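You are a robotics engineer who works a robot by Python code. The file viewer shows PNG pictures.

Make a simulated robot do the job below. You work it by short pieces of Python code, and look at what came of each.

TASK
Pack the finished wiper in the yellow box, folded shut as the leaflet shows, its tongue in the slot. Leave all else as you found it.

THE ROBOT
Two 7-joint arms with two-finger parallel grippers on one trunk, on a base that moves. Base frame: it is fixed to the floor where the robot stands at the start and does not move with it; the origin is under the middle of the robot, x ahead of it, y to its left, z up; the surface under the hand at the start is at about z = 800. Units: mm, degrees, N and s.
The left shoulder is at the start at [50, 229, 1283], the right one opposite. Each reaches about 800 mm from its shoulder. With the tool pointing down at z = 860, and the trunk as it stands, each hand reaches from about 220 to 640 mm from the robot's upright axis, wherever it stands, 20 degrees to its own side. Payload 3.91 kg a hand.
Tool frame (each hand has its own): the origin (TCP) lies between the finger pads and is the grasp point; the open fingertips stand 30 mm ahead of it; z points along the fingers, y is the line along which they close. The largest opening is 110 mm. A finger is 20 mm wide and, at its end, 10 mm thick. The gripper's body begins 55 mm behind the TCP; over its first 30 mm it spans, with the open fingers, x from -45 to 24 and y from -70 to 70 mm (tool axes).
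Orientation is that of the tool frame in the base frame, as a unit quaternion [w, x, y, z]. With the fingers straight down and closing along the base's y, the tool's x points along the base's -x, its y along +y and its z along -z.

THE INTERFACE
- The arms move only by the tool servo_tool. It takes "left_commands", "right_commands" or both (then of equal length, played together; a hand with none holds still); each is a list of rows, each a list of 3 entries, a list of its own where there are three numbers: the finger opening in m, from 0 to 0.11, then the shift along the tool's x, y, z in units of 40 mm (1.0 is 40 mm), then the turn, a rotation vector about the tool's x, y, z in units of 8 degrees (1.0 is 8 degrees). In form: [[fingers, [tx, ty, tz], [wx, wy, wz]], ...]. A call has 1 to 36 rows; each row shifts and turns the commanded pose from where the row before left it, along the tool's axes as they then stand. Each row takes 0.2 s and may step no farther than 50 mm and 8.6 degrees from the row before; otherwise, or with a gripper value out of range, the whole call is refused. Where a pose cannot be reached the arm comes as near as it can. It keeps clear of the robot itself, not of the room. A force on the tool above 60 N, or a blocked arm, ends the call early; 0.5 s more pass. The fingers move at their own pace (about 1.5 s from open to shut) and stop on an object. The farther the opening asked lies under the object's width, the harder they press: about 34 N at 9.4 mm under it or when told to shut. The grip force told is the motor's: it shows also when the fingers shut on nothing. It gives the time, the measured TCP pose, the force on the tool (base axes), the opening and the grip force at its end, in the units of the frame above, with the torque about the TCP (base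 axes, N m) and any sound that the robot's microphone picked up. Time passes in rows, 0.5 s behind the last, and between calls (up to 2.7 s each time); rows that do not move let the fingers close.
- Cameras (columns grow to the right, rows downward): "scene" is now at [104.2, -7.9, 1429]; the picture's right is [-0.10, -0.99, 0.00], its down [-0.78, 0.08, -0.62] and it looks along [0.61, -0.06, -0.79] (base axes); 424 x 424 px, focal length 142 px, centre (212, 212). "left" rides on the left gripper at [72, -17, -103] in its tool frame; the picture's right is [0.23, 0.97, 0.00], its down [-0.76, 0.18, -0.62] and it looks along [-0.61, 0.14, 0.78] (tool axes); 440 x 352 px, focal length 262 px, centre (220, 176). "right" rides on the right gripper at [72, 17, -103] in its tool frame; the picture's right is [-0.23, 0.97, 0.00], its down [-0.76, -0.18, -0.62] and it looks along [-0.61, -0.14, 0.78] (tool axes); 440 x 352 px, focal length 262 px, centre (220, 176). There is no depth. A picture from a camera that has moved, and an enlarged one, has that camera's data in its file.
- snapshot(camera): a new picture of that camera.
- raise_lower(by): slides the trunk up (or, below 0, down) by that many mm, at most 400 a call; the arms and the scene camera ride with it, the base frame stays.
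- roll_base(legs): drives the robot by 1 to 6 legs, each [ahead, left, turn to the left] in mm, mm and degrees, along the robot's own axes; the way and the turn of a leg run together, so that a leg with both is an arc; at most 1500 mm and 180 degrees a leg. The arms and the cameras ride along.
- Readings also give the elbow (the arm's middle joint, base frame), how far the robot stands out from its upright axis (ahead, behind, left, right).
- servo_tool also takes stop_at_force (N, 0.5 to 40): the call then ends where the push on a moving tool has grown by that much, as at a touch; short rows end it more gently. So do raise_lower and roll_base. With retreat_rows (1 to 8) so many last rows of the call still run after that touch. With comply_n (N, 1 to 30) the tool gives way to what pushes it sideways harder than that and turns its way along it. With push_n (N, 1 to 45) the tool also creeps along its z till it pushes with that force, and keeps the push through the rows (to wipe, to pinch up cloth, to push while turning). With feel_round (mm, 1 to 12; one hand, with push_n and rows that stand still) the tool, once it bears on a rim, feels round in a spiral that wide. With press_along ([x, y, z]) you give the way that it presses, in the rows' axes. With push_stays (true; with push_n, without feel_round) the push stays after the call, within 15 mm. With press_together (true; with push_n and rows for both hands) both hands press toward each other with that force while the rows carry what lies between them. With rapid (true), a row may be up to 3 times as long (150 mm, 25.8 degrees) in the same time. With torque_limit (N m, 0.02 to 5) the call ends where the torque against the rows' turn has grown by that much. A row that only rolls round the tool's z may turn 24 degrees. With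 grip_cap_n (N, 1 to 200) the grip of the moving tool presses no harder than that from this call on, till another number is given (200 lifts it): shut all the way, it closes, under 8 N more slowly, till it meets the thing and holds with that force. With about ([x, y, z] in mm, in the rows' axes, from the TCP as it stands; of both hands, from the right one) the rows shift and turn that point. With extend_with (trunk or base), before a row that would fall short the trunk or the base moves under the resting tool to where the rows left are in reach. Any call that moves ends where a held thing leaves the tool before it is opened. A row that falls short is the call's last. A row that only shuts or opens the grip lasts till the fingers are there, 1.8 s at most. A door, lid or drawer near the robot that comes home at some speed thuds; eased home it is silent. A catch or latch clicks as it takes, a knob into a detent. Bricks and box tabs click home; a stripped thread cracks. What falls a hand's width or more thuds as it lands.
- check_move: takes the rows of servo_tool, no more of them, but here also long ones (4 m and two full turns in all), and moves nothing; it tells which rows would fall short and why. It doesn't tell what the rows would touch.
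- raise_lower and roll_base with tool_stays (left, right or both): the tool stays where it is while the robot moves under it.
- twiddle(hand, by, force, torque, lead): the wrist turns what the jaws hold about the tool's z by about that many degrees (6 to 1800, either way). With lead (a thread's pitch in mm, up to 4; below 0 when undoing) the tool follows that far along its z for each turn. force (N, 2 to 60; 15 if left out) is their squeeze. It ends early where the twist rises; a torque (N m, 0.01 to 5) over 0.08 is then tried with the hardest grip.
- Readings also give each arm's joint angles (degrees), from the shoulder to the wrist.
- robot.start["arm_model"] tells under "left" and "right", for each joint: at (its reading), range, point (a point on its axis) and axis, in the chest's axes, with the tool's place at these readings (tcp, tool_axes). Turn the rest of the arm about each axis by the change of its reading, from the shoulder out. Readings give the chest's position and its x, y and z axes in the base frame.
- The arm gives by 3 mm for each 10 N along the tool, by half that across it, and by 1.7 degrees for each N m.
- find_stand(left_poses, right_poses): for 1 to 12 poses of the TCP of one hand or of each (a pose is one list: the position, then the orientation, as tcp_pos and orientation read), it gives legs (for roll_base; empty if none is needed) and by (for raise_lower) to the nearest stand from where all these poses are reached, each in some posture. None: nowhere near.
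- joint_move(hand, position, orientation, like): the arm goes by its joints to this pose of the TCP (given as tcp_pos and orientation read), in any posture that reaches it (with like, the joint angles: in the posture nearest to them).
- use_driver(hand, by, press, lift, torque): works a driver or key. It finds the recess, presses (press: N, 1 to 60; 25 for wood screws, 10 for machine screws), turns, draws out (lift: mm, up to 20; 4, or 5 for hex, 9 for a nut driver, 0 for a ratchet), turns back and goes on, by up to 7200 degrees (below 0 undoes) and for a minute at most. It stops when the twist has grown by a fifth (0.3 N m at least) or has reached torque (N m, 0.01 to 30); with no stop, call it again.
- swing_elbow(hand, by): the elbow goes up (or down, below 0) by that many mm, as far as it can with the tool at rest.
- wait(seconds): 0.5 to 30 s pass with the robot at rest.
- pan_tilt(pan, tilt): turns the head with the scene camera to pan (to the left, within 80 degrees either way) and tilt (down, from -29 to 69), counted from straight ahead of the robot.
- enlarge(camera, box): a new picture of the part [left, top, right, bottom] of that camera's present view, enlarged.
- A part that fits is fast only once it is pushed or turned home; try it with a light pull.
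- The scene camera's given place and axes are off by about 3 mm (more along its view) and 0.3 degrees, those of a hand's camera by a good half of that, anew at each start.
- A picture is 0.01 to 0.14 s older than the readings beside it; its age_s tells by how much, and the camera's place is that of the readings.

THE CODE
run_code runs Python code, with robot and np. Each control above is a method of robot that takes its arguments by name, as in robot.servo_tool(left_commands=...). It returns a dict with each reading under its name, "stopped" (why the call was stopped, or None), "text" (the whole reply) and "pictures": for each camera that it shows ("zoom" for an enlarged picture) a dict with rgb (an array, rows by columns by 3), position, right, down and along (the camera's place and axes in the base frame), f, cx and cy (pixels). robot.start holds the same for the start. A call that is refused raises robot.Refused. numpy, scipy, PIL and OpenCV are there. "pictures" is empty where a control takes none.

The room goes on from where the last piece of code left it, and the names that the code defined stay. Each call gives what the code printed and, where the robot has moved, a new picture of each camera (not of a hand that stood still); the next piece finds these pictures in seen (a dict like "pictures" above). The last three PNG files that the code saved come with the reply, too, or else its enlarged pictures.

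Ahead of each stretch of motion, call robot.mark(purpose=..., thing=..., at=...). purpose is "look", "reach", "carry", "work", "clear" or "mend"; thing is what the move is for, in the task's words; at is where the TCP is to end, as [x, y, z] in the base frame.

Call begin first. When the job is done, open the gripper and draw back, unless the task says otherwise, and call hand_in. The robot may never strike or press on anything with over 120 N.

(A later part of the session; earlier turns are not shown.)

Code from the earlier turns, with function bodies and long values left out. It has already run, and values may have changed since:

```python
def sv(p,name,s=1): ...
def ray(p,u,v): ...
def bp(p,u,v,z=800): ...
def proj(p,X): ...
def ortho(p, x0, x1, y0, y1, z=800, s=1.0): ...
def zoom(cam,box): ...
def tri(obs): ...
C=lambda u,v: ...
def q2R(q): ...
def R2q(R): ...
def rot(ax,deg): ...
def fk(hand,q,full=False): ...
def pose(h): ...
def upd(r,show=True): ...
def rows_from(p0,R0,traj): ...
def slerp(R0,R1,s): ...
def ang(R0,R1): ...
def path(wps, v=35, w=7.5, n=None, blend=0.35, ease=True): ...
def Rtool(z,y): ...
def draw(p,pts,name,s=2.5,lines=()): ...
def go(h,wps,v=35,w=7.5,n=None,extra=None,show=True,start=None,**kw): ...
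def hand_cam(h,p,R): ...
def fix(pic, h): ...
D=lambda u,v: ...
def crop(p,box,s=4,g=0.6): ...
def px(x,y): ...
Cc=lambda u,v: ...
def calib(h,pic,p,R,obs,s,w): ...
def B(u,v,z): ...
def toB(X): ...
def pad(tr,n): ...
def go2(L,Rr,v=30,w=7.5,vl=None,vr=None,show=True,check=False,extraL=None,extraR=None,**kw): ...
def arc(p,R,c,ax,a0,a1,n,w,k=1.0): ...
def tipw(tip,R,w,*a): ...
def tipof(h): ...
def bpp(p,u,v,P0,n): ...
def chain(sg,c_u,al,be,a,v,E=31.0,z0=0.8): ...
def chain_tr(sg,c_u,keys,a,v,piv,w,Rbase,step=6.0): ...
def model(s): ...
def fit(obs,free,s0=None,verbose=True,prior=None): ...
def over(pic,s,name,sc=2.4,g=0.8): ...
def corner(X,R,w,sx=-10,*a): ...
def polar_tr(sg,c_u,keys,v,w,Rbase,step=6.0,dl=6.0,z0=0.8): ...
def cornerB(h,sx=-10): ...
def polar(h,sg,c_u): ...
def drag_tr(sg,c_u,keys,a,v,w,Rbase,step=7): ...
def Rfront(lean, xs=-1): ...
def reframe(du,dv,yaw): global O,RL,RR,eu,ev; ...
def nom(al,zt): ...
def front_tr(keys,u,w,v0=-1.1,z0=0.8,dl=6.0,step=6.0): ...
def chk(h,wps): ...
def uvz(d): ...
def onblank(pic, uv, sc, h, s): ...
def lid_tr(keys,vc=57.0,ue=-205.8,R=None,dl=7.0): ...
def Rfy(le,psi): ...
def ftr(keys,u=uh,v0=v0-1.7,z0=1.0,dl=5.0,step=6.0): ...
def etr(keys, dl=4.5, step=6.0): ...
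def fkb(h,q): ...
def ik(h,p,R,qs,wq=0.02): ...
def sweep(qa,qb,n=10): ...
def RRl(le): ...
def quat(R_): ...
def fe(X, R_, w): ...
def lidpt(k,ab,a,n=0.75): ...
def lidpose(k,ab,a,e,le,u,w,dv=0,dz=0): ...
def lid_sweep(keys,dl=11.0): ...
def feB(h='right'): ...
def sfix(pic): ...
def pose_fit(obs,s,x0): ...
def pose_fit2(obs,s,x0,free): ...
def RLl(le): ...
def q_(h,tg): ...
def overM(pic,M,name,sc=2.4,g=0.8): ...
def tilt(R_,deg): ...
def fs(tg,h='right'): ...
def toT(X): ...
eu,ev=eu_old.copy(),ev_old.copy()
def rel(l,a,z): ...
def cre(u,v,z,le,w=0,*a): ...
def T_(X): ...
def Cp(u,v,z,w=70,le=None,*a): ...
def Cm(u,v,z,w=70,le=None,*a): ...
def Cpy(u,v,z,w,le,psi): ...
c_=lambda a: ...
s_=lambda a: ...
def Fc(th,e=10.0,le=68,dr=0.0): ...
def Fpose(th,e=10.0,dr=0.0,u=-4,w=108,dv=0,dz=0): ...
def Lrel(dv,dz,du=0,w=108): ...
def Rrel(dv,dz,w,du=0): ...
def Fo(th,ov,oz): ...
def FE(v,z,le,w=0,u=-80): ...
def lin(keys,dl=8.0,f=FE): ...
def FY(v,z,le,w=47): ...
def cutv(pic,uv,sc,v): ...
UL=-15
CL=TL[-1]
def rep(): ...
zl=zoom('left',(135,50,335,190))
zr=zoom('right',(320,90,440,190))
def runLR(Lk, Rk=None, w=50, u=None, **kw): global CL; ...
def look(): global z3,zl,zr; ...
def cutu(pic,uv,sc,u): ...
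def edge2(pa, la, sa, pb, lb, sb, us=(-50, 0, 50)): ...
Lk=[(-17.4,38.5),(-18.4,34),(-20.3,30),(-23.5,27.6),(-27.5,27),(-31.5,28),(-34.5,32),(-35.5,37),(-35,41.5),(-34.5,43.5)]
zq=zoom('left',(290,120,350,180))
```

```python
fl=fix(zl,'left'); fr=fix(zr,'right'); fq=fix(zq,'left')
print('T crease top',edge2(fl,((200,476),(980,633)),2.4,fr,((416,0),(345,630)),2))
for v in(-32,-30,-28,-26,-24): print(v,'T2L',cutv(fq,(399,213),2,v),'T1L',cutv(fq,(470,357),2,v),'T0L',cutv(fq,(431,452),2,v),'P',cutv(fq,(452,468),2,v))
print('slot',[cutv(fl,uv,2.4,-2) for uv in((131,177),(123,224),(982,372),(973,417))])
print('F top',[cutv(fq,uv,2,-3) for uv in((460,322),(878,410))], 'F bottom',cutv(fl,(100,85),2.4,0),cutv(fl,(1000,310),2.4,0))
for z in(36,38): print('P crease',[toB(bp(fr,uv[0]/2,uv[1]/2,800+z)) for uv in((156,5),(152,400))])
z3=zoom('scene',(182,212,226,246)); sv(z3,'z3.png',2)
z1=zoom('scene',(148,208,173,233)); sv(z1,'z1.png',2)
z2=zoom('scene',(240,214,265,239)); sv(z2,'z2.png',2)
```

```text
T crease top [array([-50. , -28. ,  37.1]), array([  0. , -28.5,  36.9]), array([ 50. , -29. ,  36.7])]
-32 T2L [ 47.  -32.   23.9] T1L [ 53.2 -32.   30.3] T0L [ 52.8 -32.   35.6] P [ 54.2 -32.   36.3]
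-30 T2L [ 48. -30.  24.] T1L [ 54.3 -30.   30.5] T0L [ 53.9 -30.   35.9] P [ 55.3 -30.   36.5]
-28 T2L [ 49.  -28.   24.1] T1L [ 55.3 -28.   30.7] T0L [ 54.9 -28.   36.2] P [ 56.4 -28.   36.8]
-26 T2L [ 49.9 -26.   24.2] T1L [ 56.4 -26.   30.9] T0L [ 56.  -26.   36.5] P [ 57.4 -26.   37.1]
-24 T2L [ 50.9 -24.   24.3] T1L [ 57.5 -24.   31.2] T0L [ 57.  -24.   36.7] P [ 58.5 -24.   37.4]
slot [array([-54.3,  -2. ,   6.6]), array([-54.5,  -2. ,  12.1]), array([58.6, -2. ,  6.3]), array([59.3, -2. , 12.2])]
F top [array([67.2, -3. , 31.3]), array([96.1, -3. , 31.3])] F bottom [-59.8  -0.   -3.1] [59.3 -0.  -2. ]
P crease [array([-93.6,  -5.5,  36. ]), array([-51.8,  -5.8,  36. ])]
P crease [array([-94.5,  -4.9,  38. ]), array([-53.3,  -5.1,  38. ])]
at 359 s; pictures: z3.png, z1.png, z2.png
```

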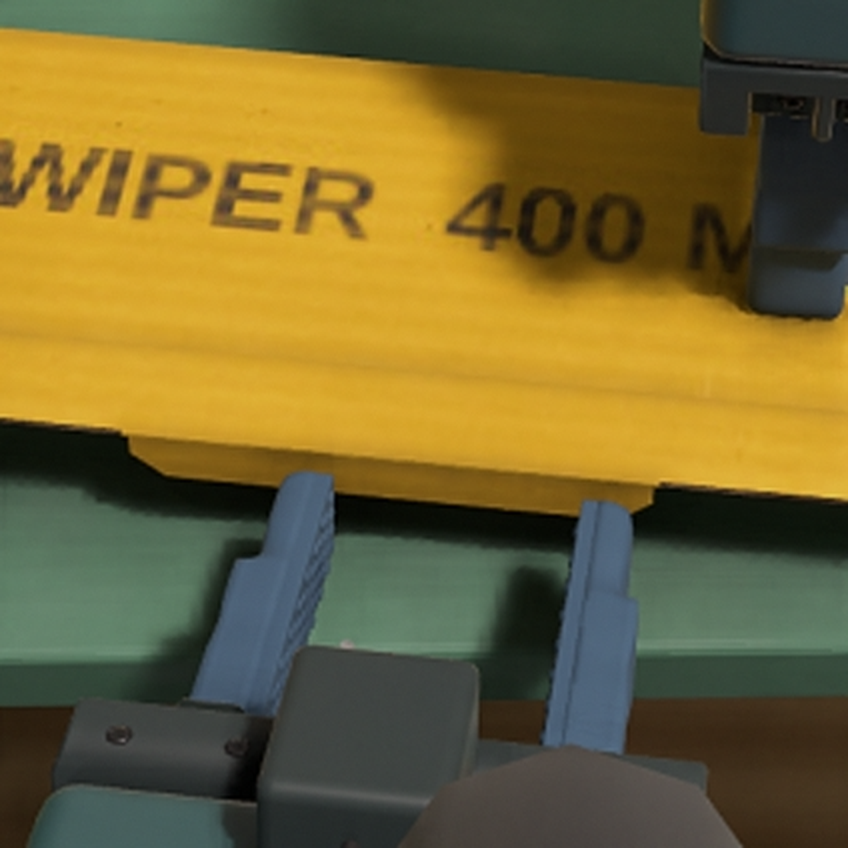

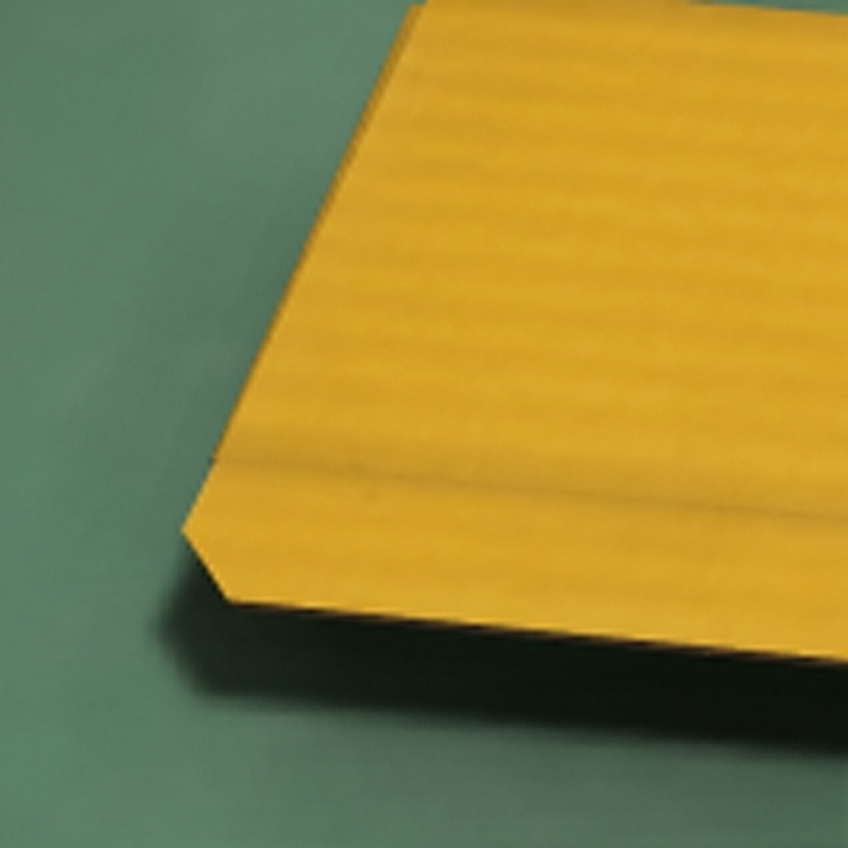

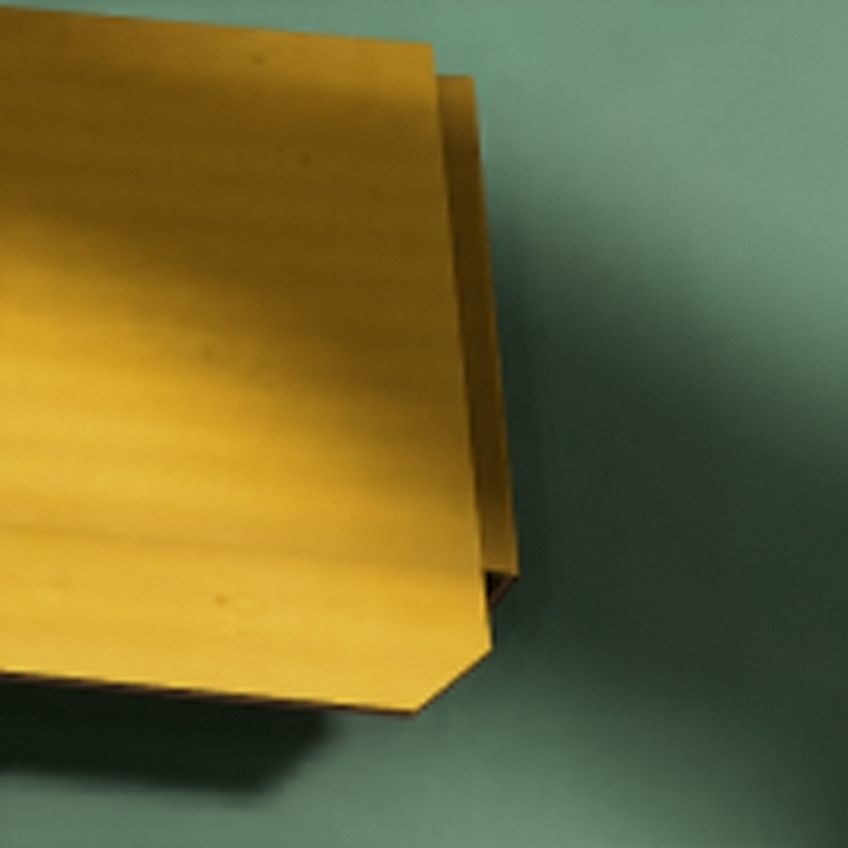

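```python
X,res=tri([(fq,399/2,213/2),(sfix(z3),166/2,476/2)]); X0,res0=tri([(fq,431/2,452/2),(sfix(z3),127/2,436/2)]); print(toB(X),res,toB(X0),res0)
pr,Rr=pose('right')
TL=[Cm(-21,-33.5,45,50),Cm(-30,-31.5,45.8,50),Cm(-38,-28.5,46,50),Cm(-40,-25,46,50),Cm(-40,-23,45,50)]
Lk=[(-22.6,42),(-22.3,37.5),(-21.6,33),(-20.6,29.8),(-19,27.6),(-16.5,25.9),(-13.5,25.7),(-11.8,26),(-11.8,26)]
TL+=[Cm(-40,k[0],k[1],50) for k in Lk]
feed=[0,0,0,0,-0.5,-1,-1.3,-1.6,-2,-2.5,-3,-3.6,-4,-4]
TR=[(pr+d*ev,Rr,47) for d in feed]
a=dict(left_commands=rows_from(CL[0],CL[1],TL),right_commands=rows_from(pr,Rr,TR))
t=robot.check_move(**a)['text']; print(t[:200])
if t.startswith('every'):
    robot.mark(purpose='work',thing='front flap of the lid: fold it down toward the slot',at=[float(x) for x in TL[-1][0]])
    r=upd(robot.servo_tool(**a),False); CL=TL[-1]; UL=-40; rep()
    zl=zoom('left',(170,70,400,220)); sv(zl,'zl.png',2.4)
    zr=zoom('right',(300,60,440,180)); sv(zr,'zr.png',2)
```

```text
[ 49.7 -27.4  24.1] [0.4 0.4] [ 56.7 -25.7  36.5] [0.5 0.5]
every row is in reach
R fe [-81.5  17.   37.2] rear [-80.4  77.4  35.3] F [-0.38 10.41 20.5 ] | L C- [-39.8 -16.4  24.3] F [  2.76 -11.16   1.1 ]
at 362 s; pictures: scene, left, zl.png, zr.png
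```

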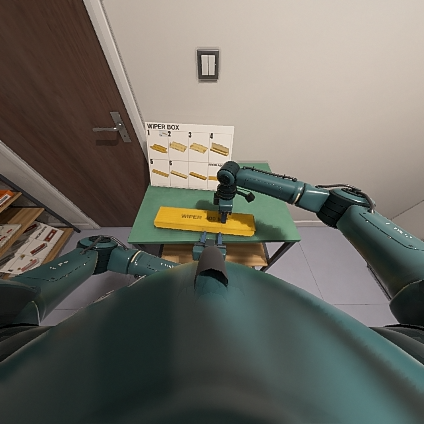

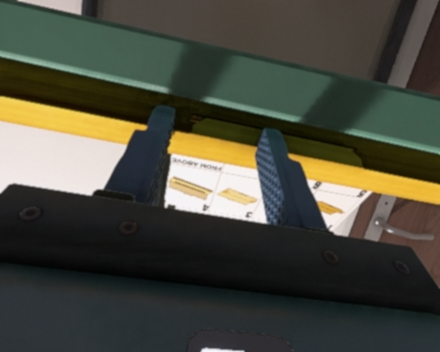

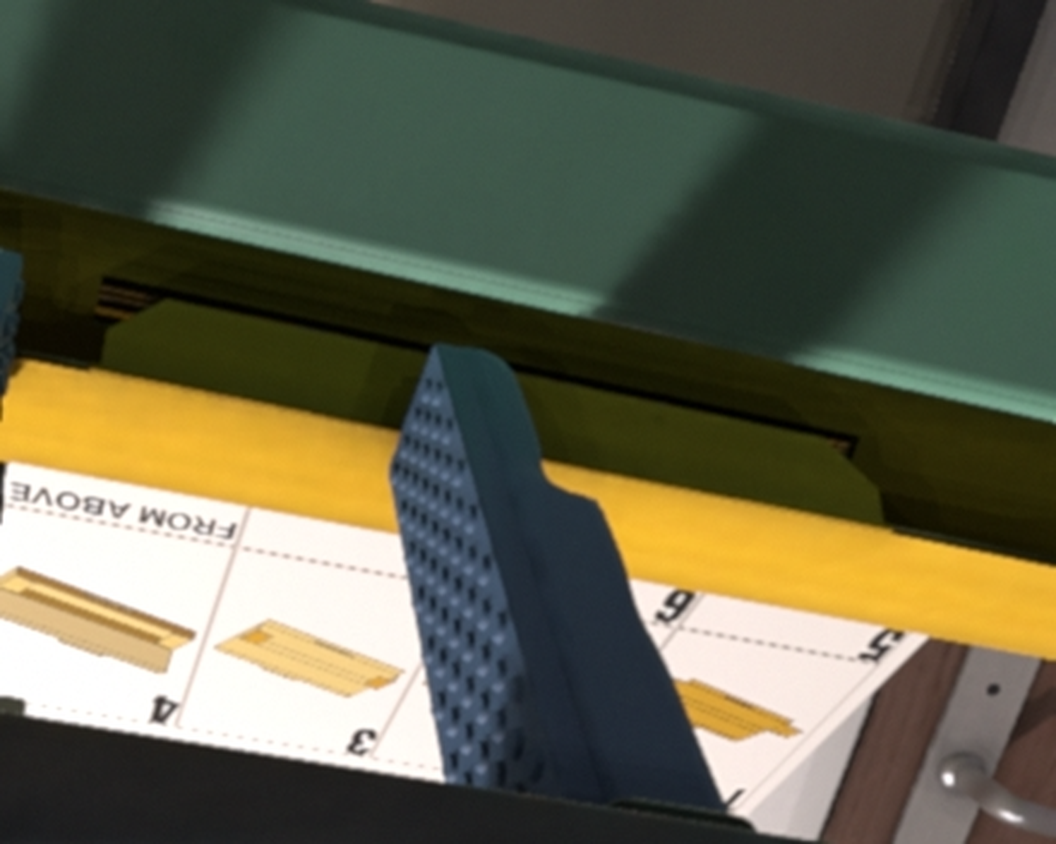

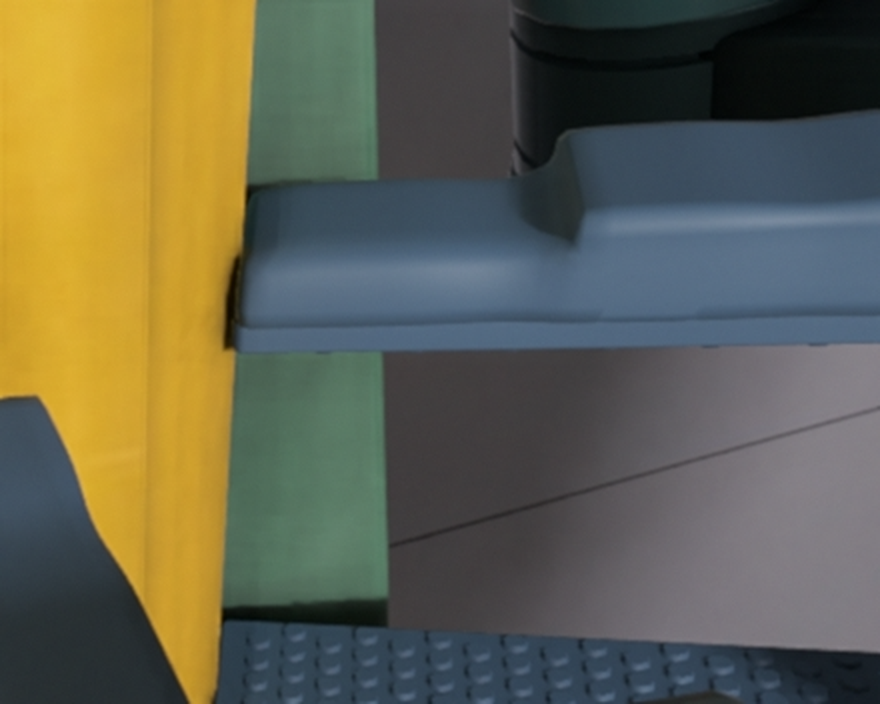

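```python
fl=fix(zl,'left'); fr=fix(zr,'right')
print('P lower edge',edge2(fl,((20,360),(1056,562)),2.4,fr,((255,0),(217,700)),2))
print('Q',edge2(fl,((8,463),(1056,662)),2.4,fr,((152,0),(143,500)),2))
for v in(-14,-12,-10,-8): print(v,'T2R',cutv(fl,(166,297),2.4,v),'T2L',cutv(fl,(820,436),2.4,v),'T1R',cutv(fl,(108,329),2.4,v),'T1L',cutv(fl,(880,488),2.4,v))
for v in(-4,-2,0): print('slot',[cutv(fl,uv,2.4,v) for uv in((105,277),(97,316),(858,438))])
print('F bottom',cutv(fl,(100,210),2.4,0),cutv(fl,(1000,412),2.4,0)); print('cam',toB(fl['position']))
```

```text
P lower edge [array([-50. , -18. ,  19.4]), array([  0. , -18.1,  19. ]), array([ 50. , -18.3,  18.6])]
Q [array([-50. ,  -3.1,  35.9]), array([ 0. , -3. , 35.9]), array([50. , -2.8, 36. ])]
-14 T2R [-46.7 -14.    8.5] T2L [ 44.7 -14.    8.5] T1R [-53.1 -14.   13.9] T1L [ 55.9 -14.   13.7]
-12 T2R [-46.6 -12.    8.7] T2L [ 46.  -12.    8.6] T1R [-53.1 -12.   14.1] T1L [ 57.3 -12.   13.9]
-10 T2R [-46.5 -10.    8.8] T2L [ 47.2 -10.    8.7] T1R [-53.1 -10.   14.3] T1L [ 58.8 -10.   14.1]
-8 T2R [-46.4  -8.    8.9] T2L [48.5 -8.   8.9] T1R [-53.1  -8.   14.5] T1L [60.2 -8.  14.3]
slot [array([-54.7,  -4. ,   8.3]), array([-54.8,  -4. ,  13.5]), array([56.9, -4. ,  8.3])]
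slot [array([-54.7,  -2. ,   8.4]), array([-54.8,  -2. ,  13.7]), array([58.2, -2. ,  8.4])]
slot [array([-54.7,   0. ,   8.5]), array([-54.8,  -0. ,  13.9]), array([59.6,  0. ,  8.5])]
F bottom [-56.9  -0.    0. ] [80.2  0.   0.4]
cam [ -54.3 -169.6   -1.5]
at 362 s; pictures: none, as the robot has not moved
```

```python
def look():
    global zl,zr
    zl=zoom('left',(170,70,400,220)); sv(zl,'zl.png',2.4)
    zr=zoom('right',(300,60,440,180)); sv(zr,'zr.png',2)
Lk=[(-11.8,27.6),(-11.3,28.6),(-10,28),(-8.8,27.2),(-8.8,27.2)]
robot.mark(purpose='work',thing='tongue of the yellow box: into the slot',at=[float(x) for x in Cm(UL,*Lk[-1])[0]])
r=runLR(Lk,[(-0.4,0),(-0.8,0),(-1,0)])
look()
zq=zoom('left',(180,100,240,150)); sv(zq,'zq.png',2)
```

```text
t 363.5 None []
R fe [-81.6  17.3  37.1] rear [-80.5  77.8  35.4] F [-0.61 13.32 21.2 ] | L C- [-40.4 -15.3  25.6] F [  1.52 -13.14  -2.8 ]
at 364 s; pictures: scene, zl.png, zr.png, zq.png
```

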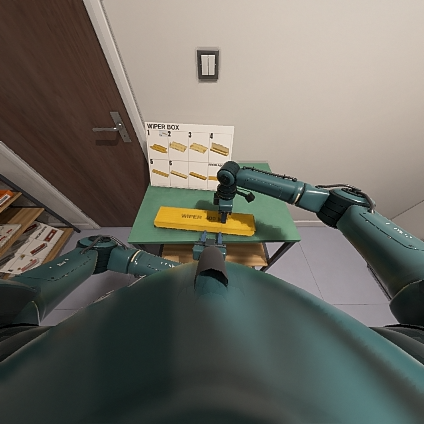

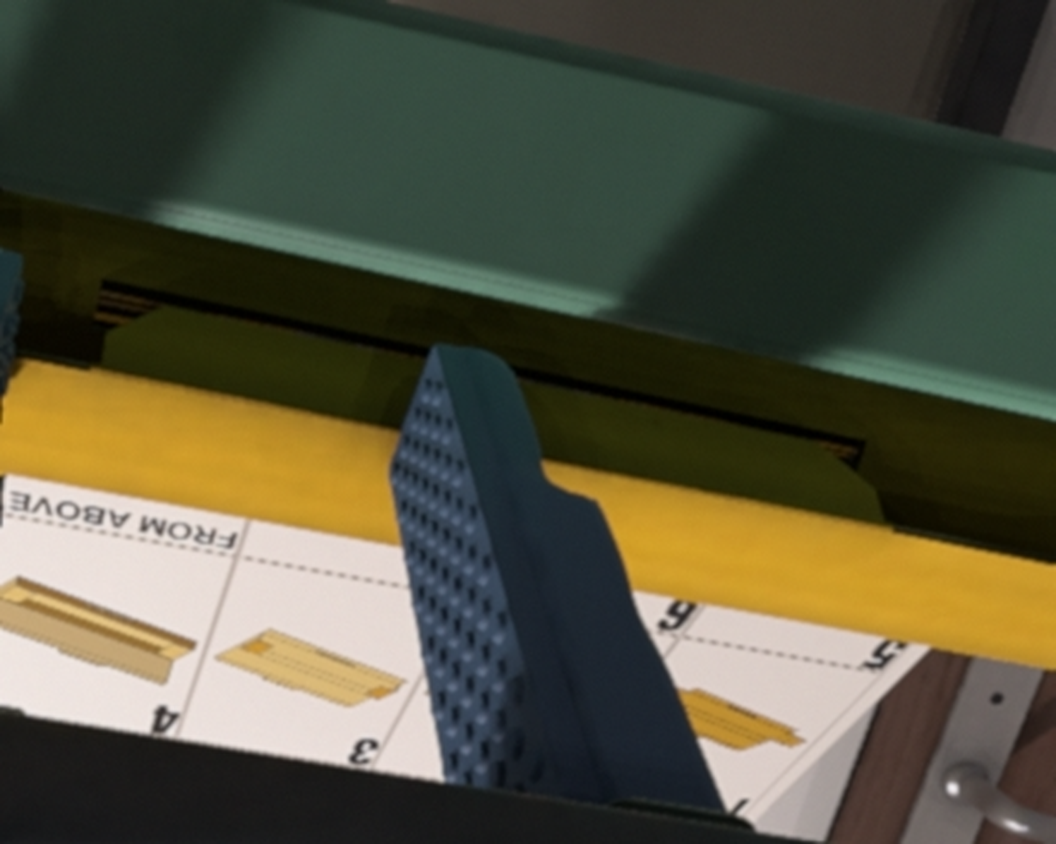

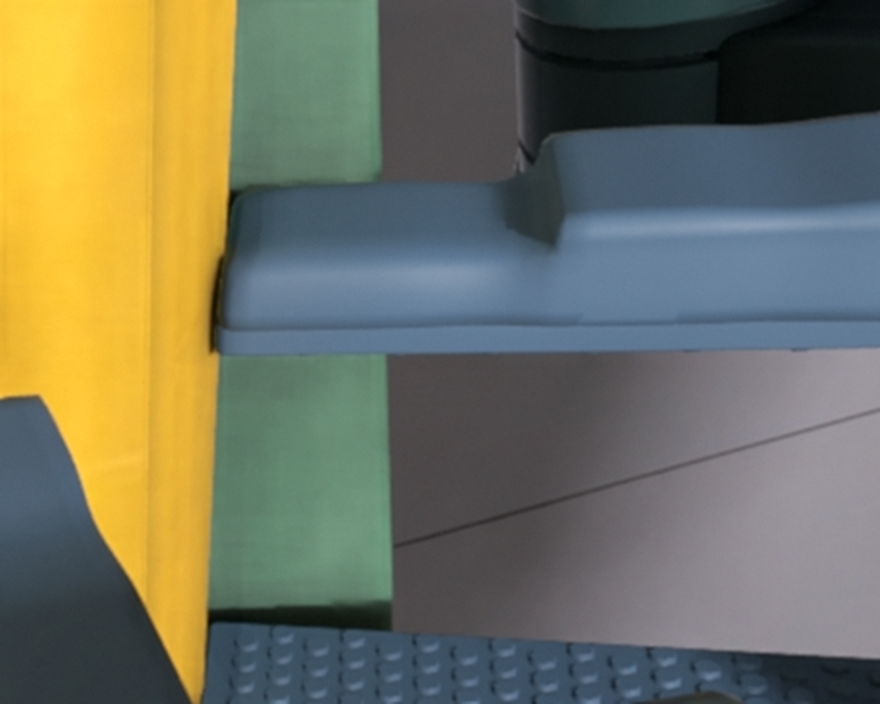

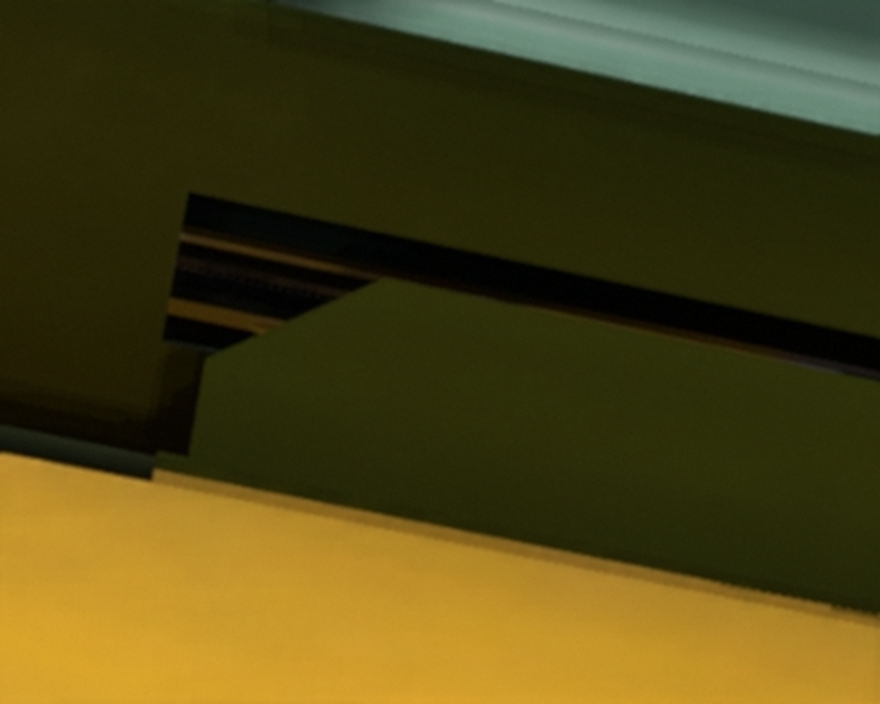

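```python
Lk=[(-7.8,26.4),(-6.6,25.5),(-5.4,24.6),(-4.2,23.9),(-3,23.4),(-3,23.4)]
robot.mark(purpose='work',thing='tongue of the yellow box: into the slot',at=[float(x) for x in Cm(UL,*Lk[-1])[0]])
r=runLR(Lk,[(-0.3,0),(-0.6,0),(-0.9,0)])
print([l for l in r['text'].split('\n') if not l.startswith(('left','right','chest','head','trunk','robot','stands'))])
look()
zq=zoom('left',(180,100,240,150)); sv(zq,'zq.png',2)
```

```text
t 364.8 None []
R fe [-79.8  17.4  37.4] rear [-78.9  77.9  35.8] F [-1.63 12.44 19.9 ] | L C- [-41.8  -8.3  20.5] F [  2.47 -10.56  -1.2 ]
['time_s: 364.8']
at 365 s; pictures: scene, left, zl.png, zr.png, zq.png
```

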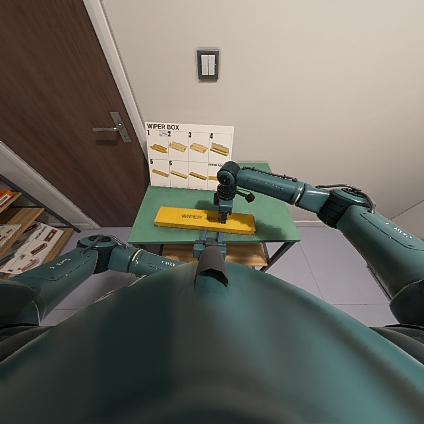

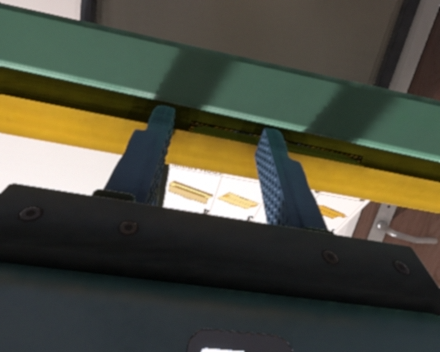

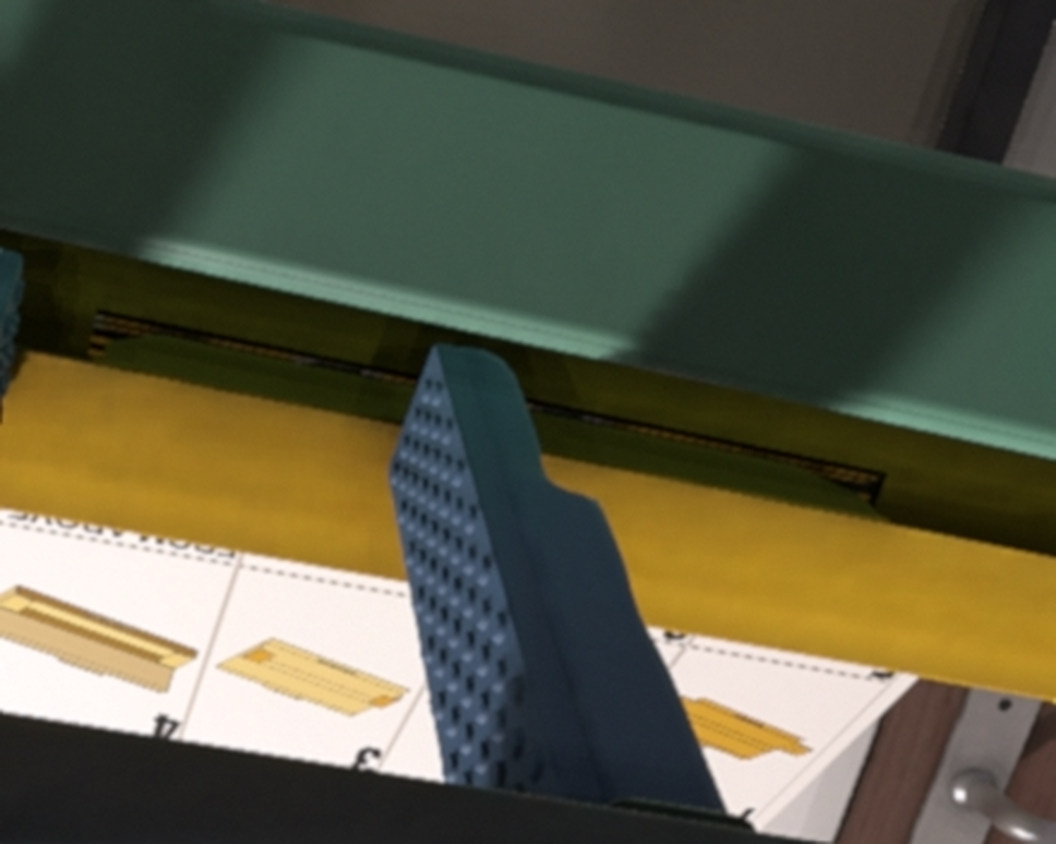

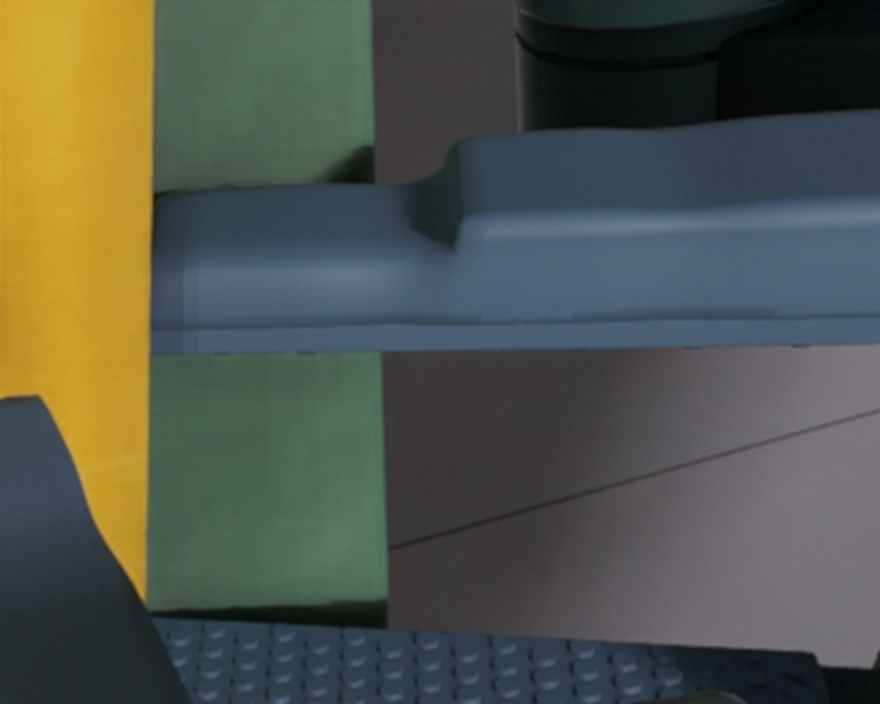

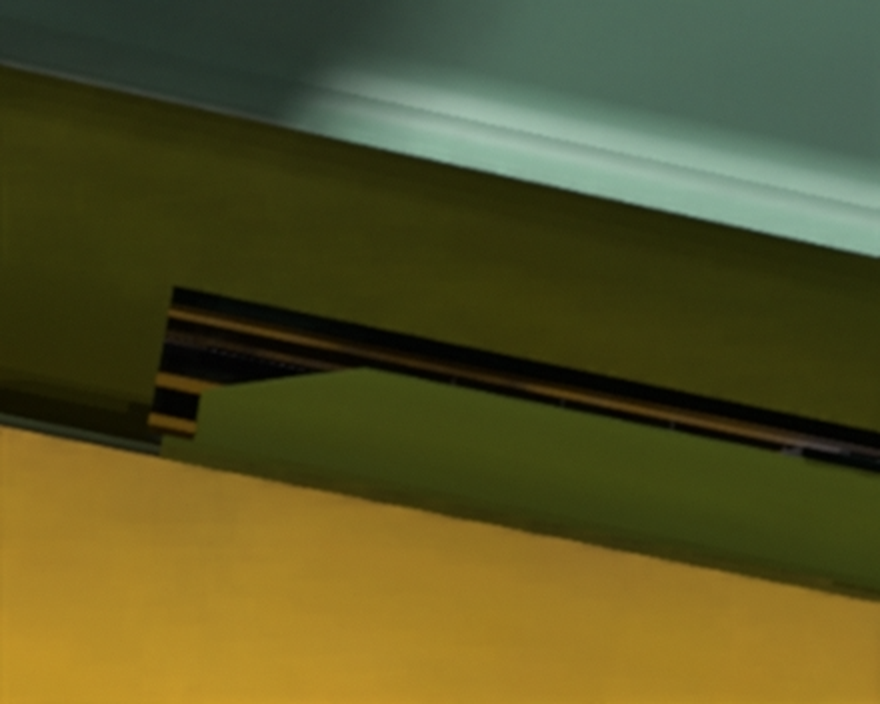

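```python
Lk=[(-1.7,22.8),(-0.3,22.2),(1.1,21.7),(2.5,21.4),(3.8,21.2),(3.8,21.2)]
robot.mark(purpose='work',thing='tongue of the yellow box: press it home in the slot',at=[float(x) for x in Cm(UL,*Lk[-1])[0]])
r=runLR(Lk,[(-0.3,-0.5),(-0.6,-1),(-1,-1.5),(-1.4,-2),(-1.8,-2)])
print([l for l in r['text'].split('\n') if not l.startswith(('left','right','chest','head','trunk','robot','stands'))])
look()
zq=zoom('left',(180,100,240,150)); sv(zq,'zq.png',2)
```

```text
t 366.5 None ['heard: click, click, click']
R fe [-81.3  16.5  37. ] rear [-80.2  77.   35.8] F [-0.16 15.71 20.  ] | L C- [-40.4  -5.2  21.9] F [  1.65 -21.04   2.8 ]
['time_s: 366.5', 'heard: click, click, click']
at 367 s; pictures: scene, zl.png, zr.png, zq.png
```

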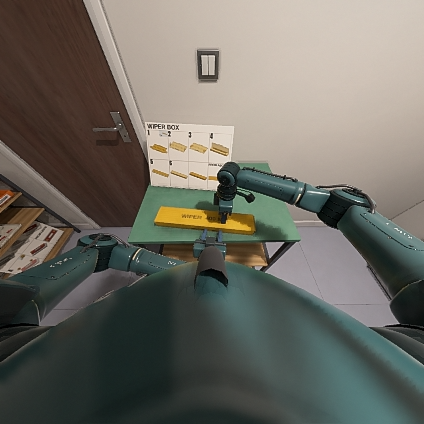

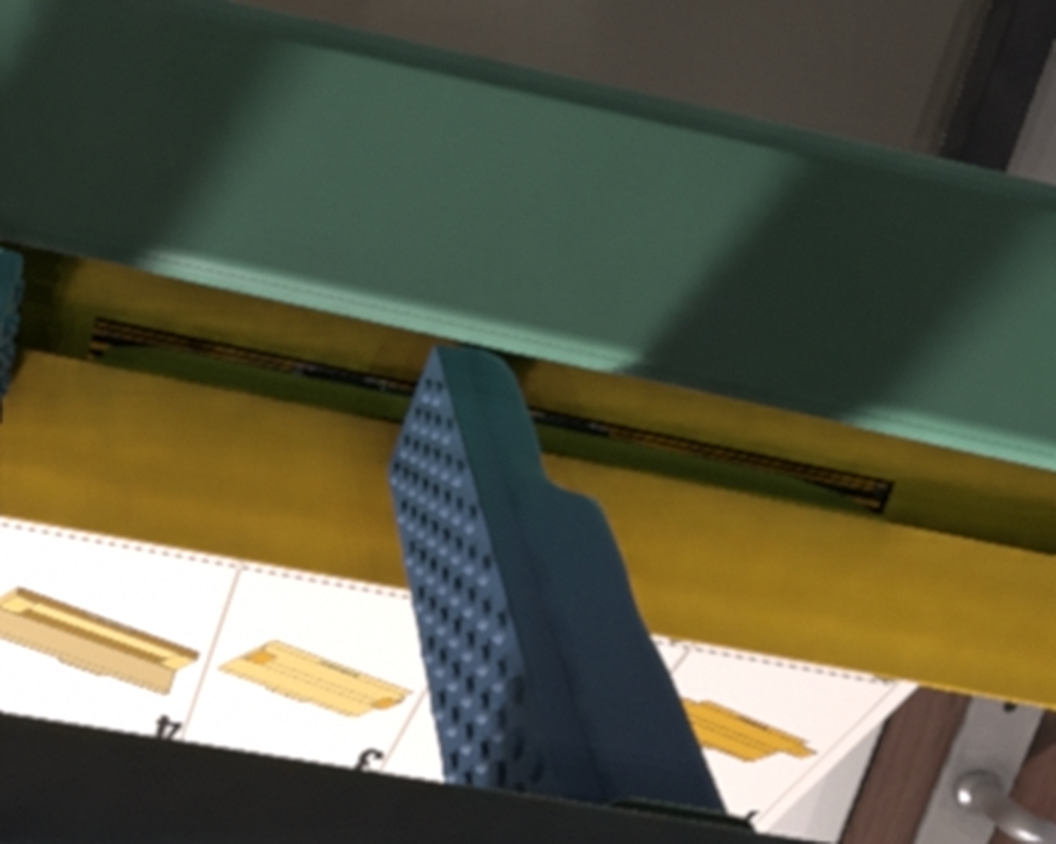

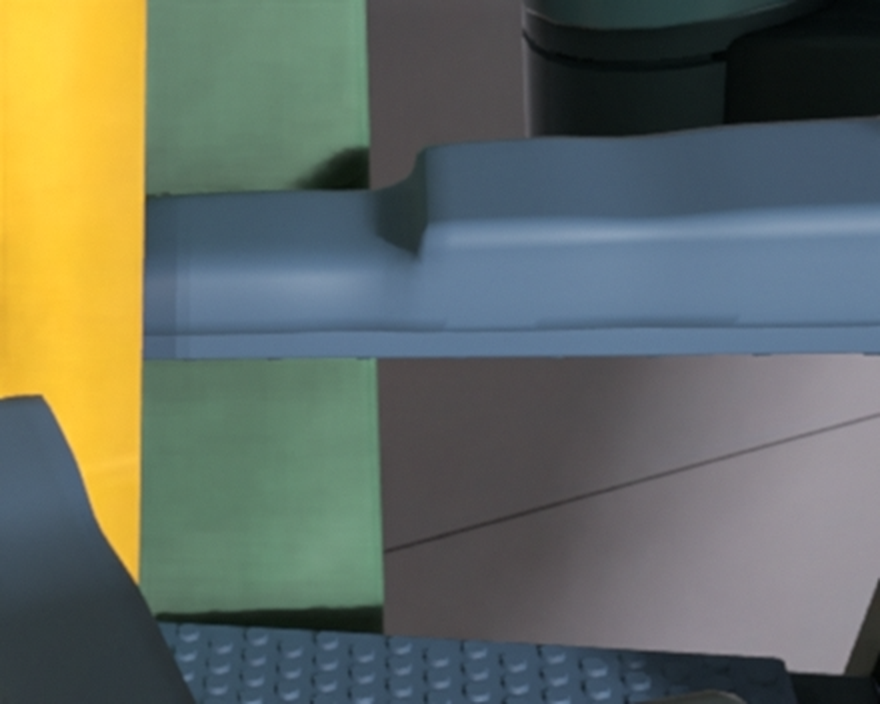

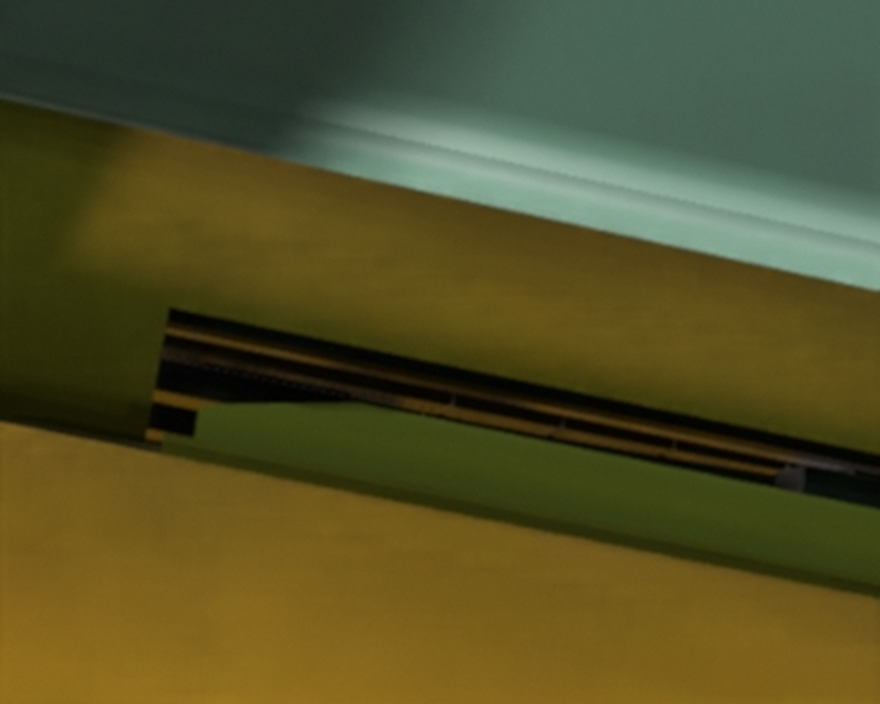

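```python
Lk=[(2,21.4),(-0.5,21.6),(-3,21.8),(-5.5,22),(-8,22.2),(-10.5,22.5),(-10.5,22.5)]
robot.mark(purpose='clear',thing='front flap of the lid: ease off to see that it holds',at=[float(x) for x in Cm(UL,*Lk[-1])[0]])
r=runLR(Lk,[(1.2,0),(2.6,0),(4,0),(5.5,0),(7,0)])
print([l for l in r['text'].split('\n') if not l.startswith(('left','right','chest','head','trunk','robot','stands'))])
look()
zq=zoom('left',(180,100,240,150)); sv(zq,'zq.png',2)
```

```text
t 368.2 None []
R fe [-80.   17.7  38.5] rear [-78.8  78.2  36.3] F [-2.47  1.55 27.1 ] | L C- [-39.5 -10.5  22.8] F [ 0.4  -0.01  1.1 ]
['time_s: 368.2']
at 368 s; pictures: scene, left, zl.png, zr.png, zq.png
```

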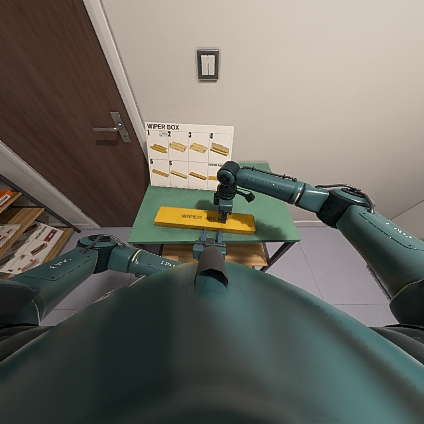

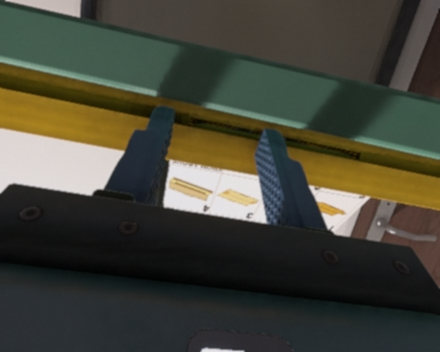

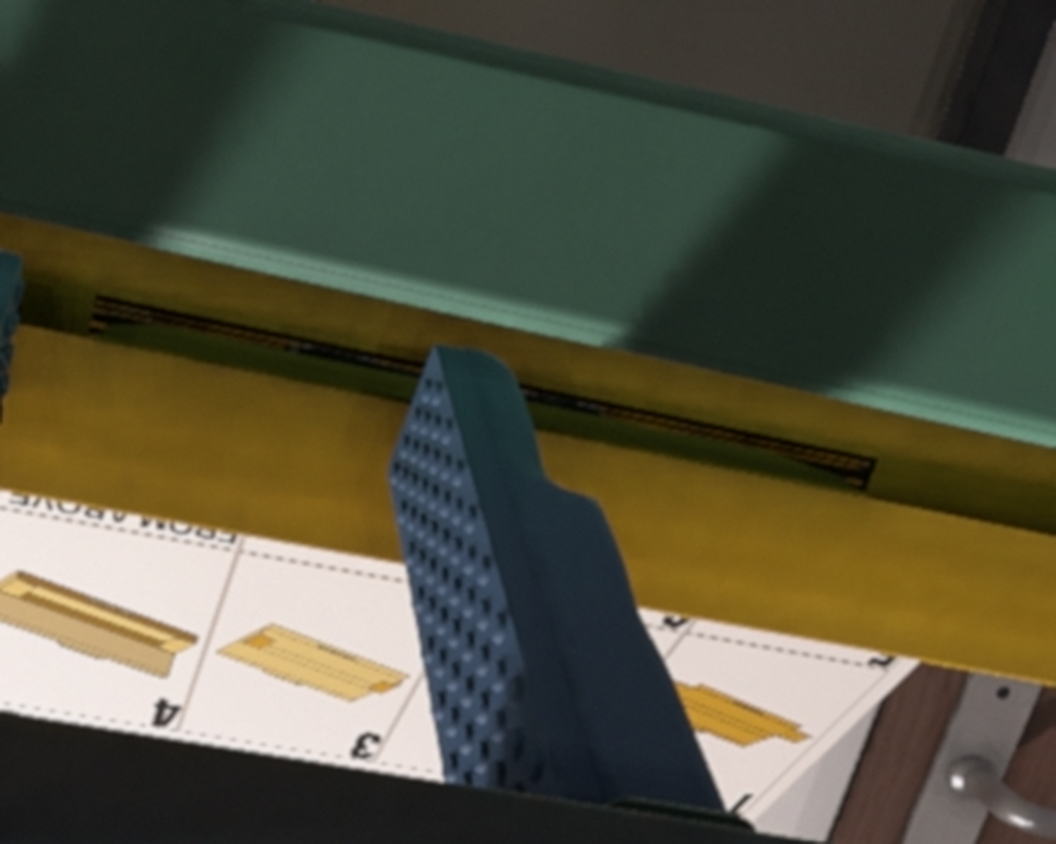

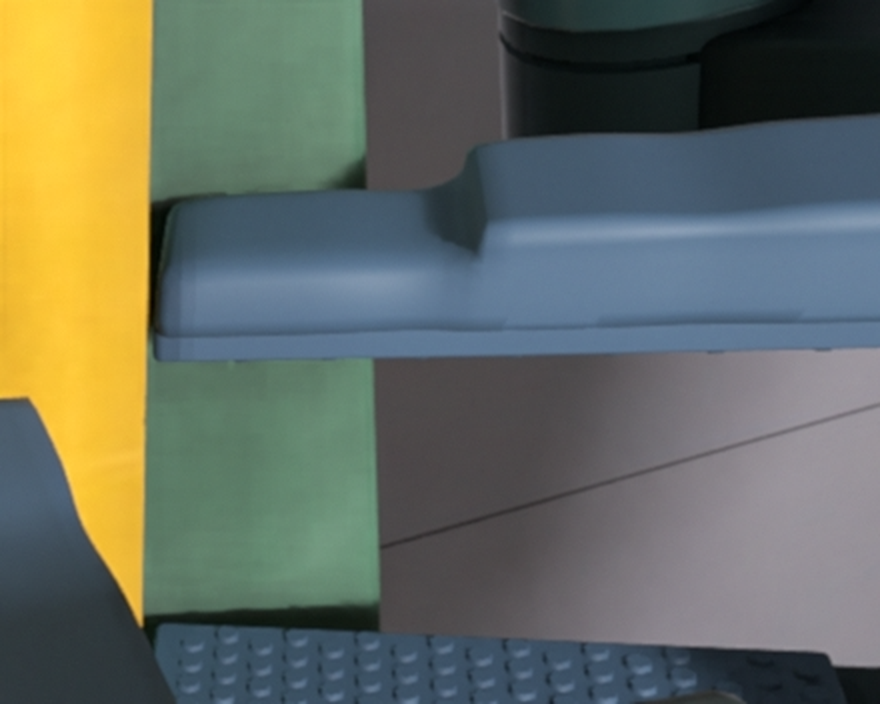

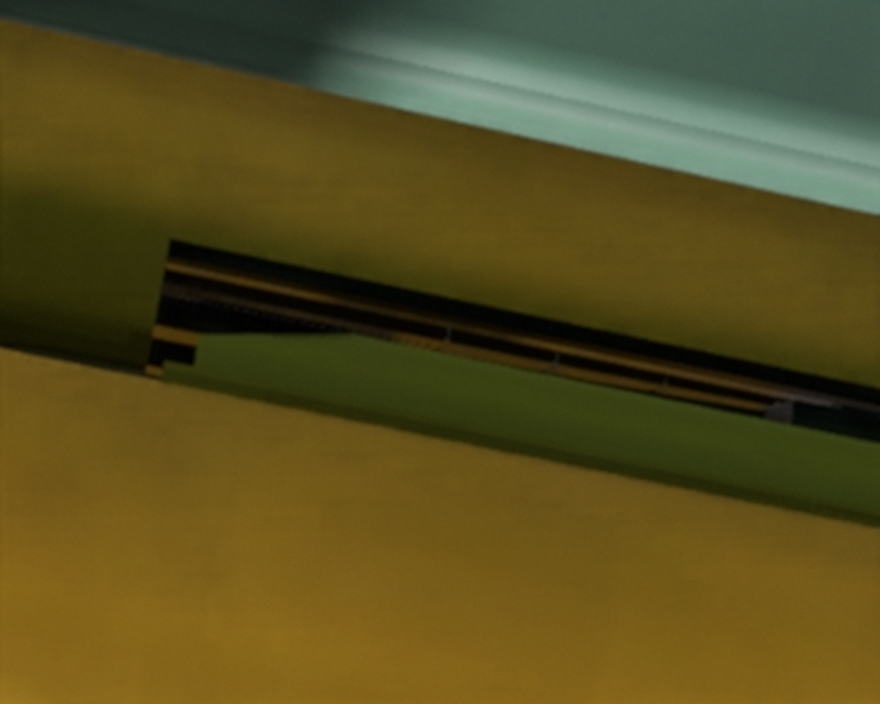

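```python
z1=zoom('scene',(148,203,176,231)); sv(z1,'z1.png',2)
z2=zoom('scene',(237,210,265,238)); sv(z2,'z2.png',2)
pL=robot.snapshot(camera='left')['pictures']['left']; sv(pL,'left.png',2.4)
```

```text
at 368 s; pictures: z1.png, z2.png, left.png
```

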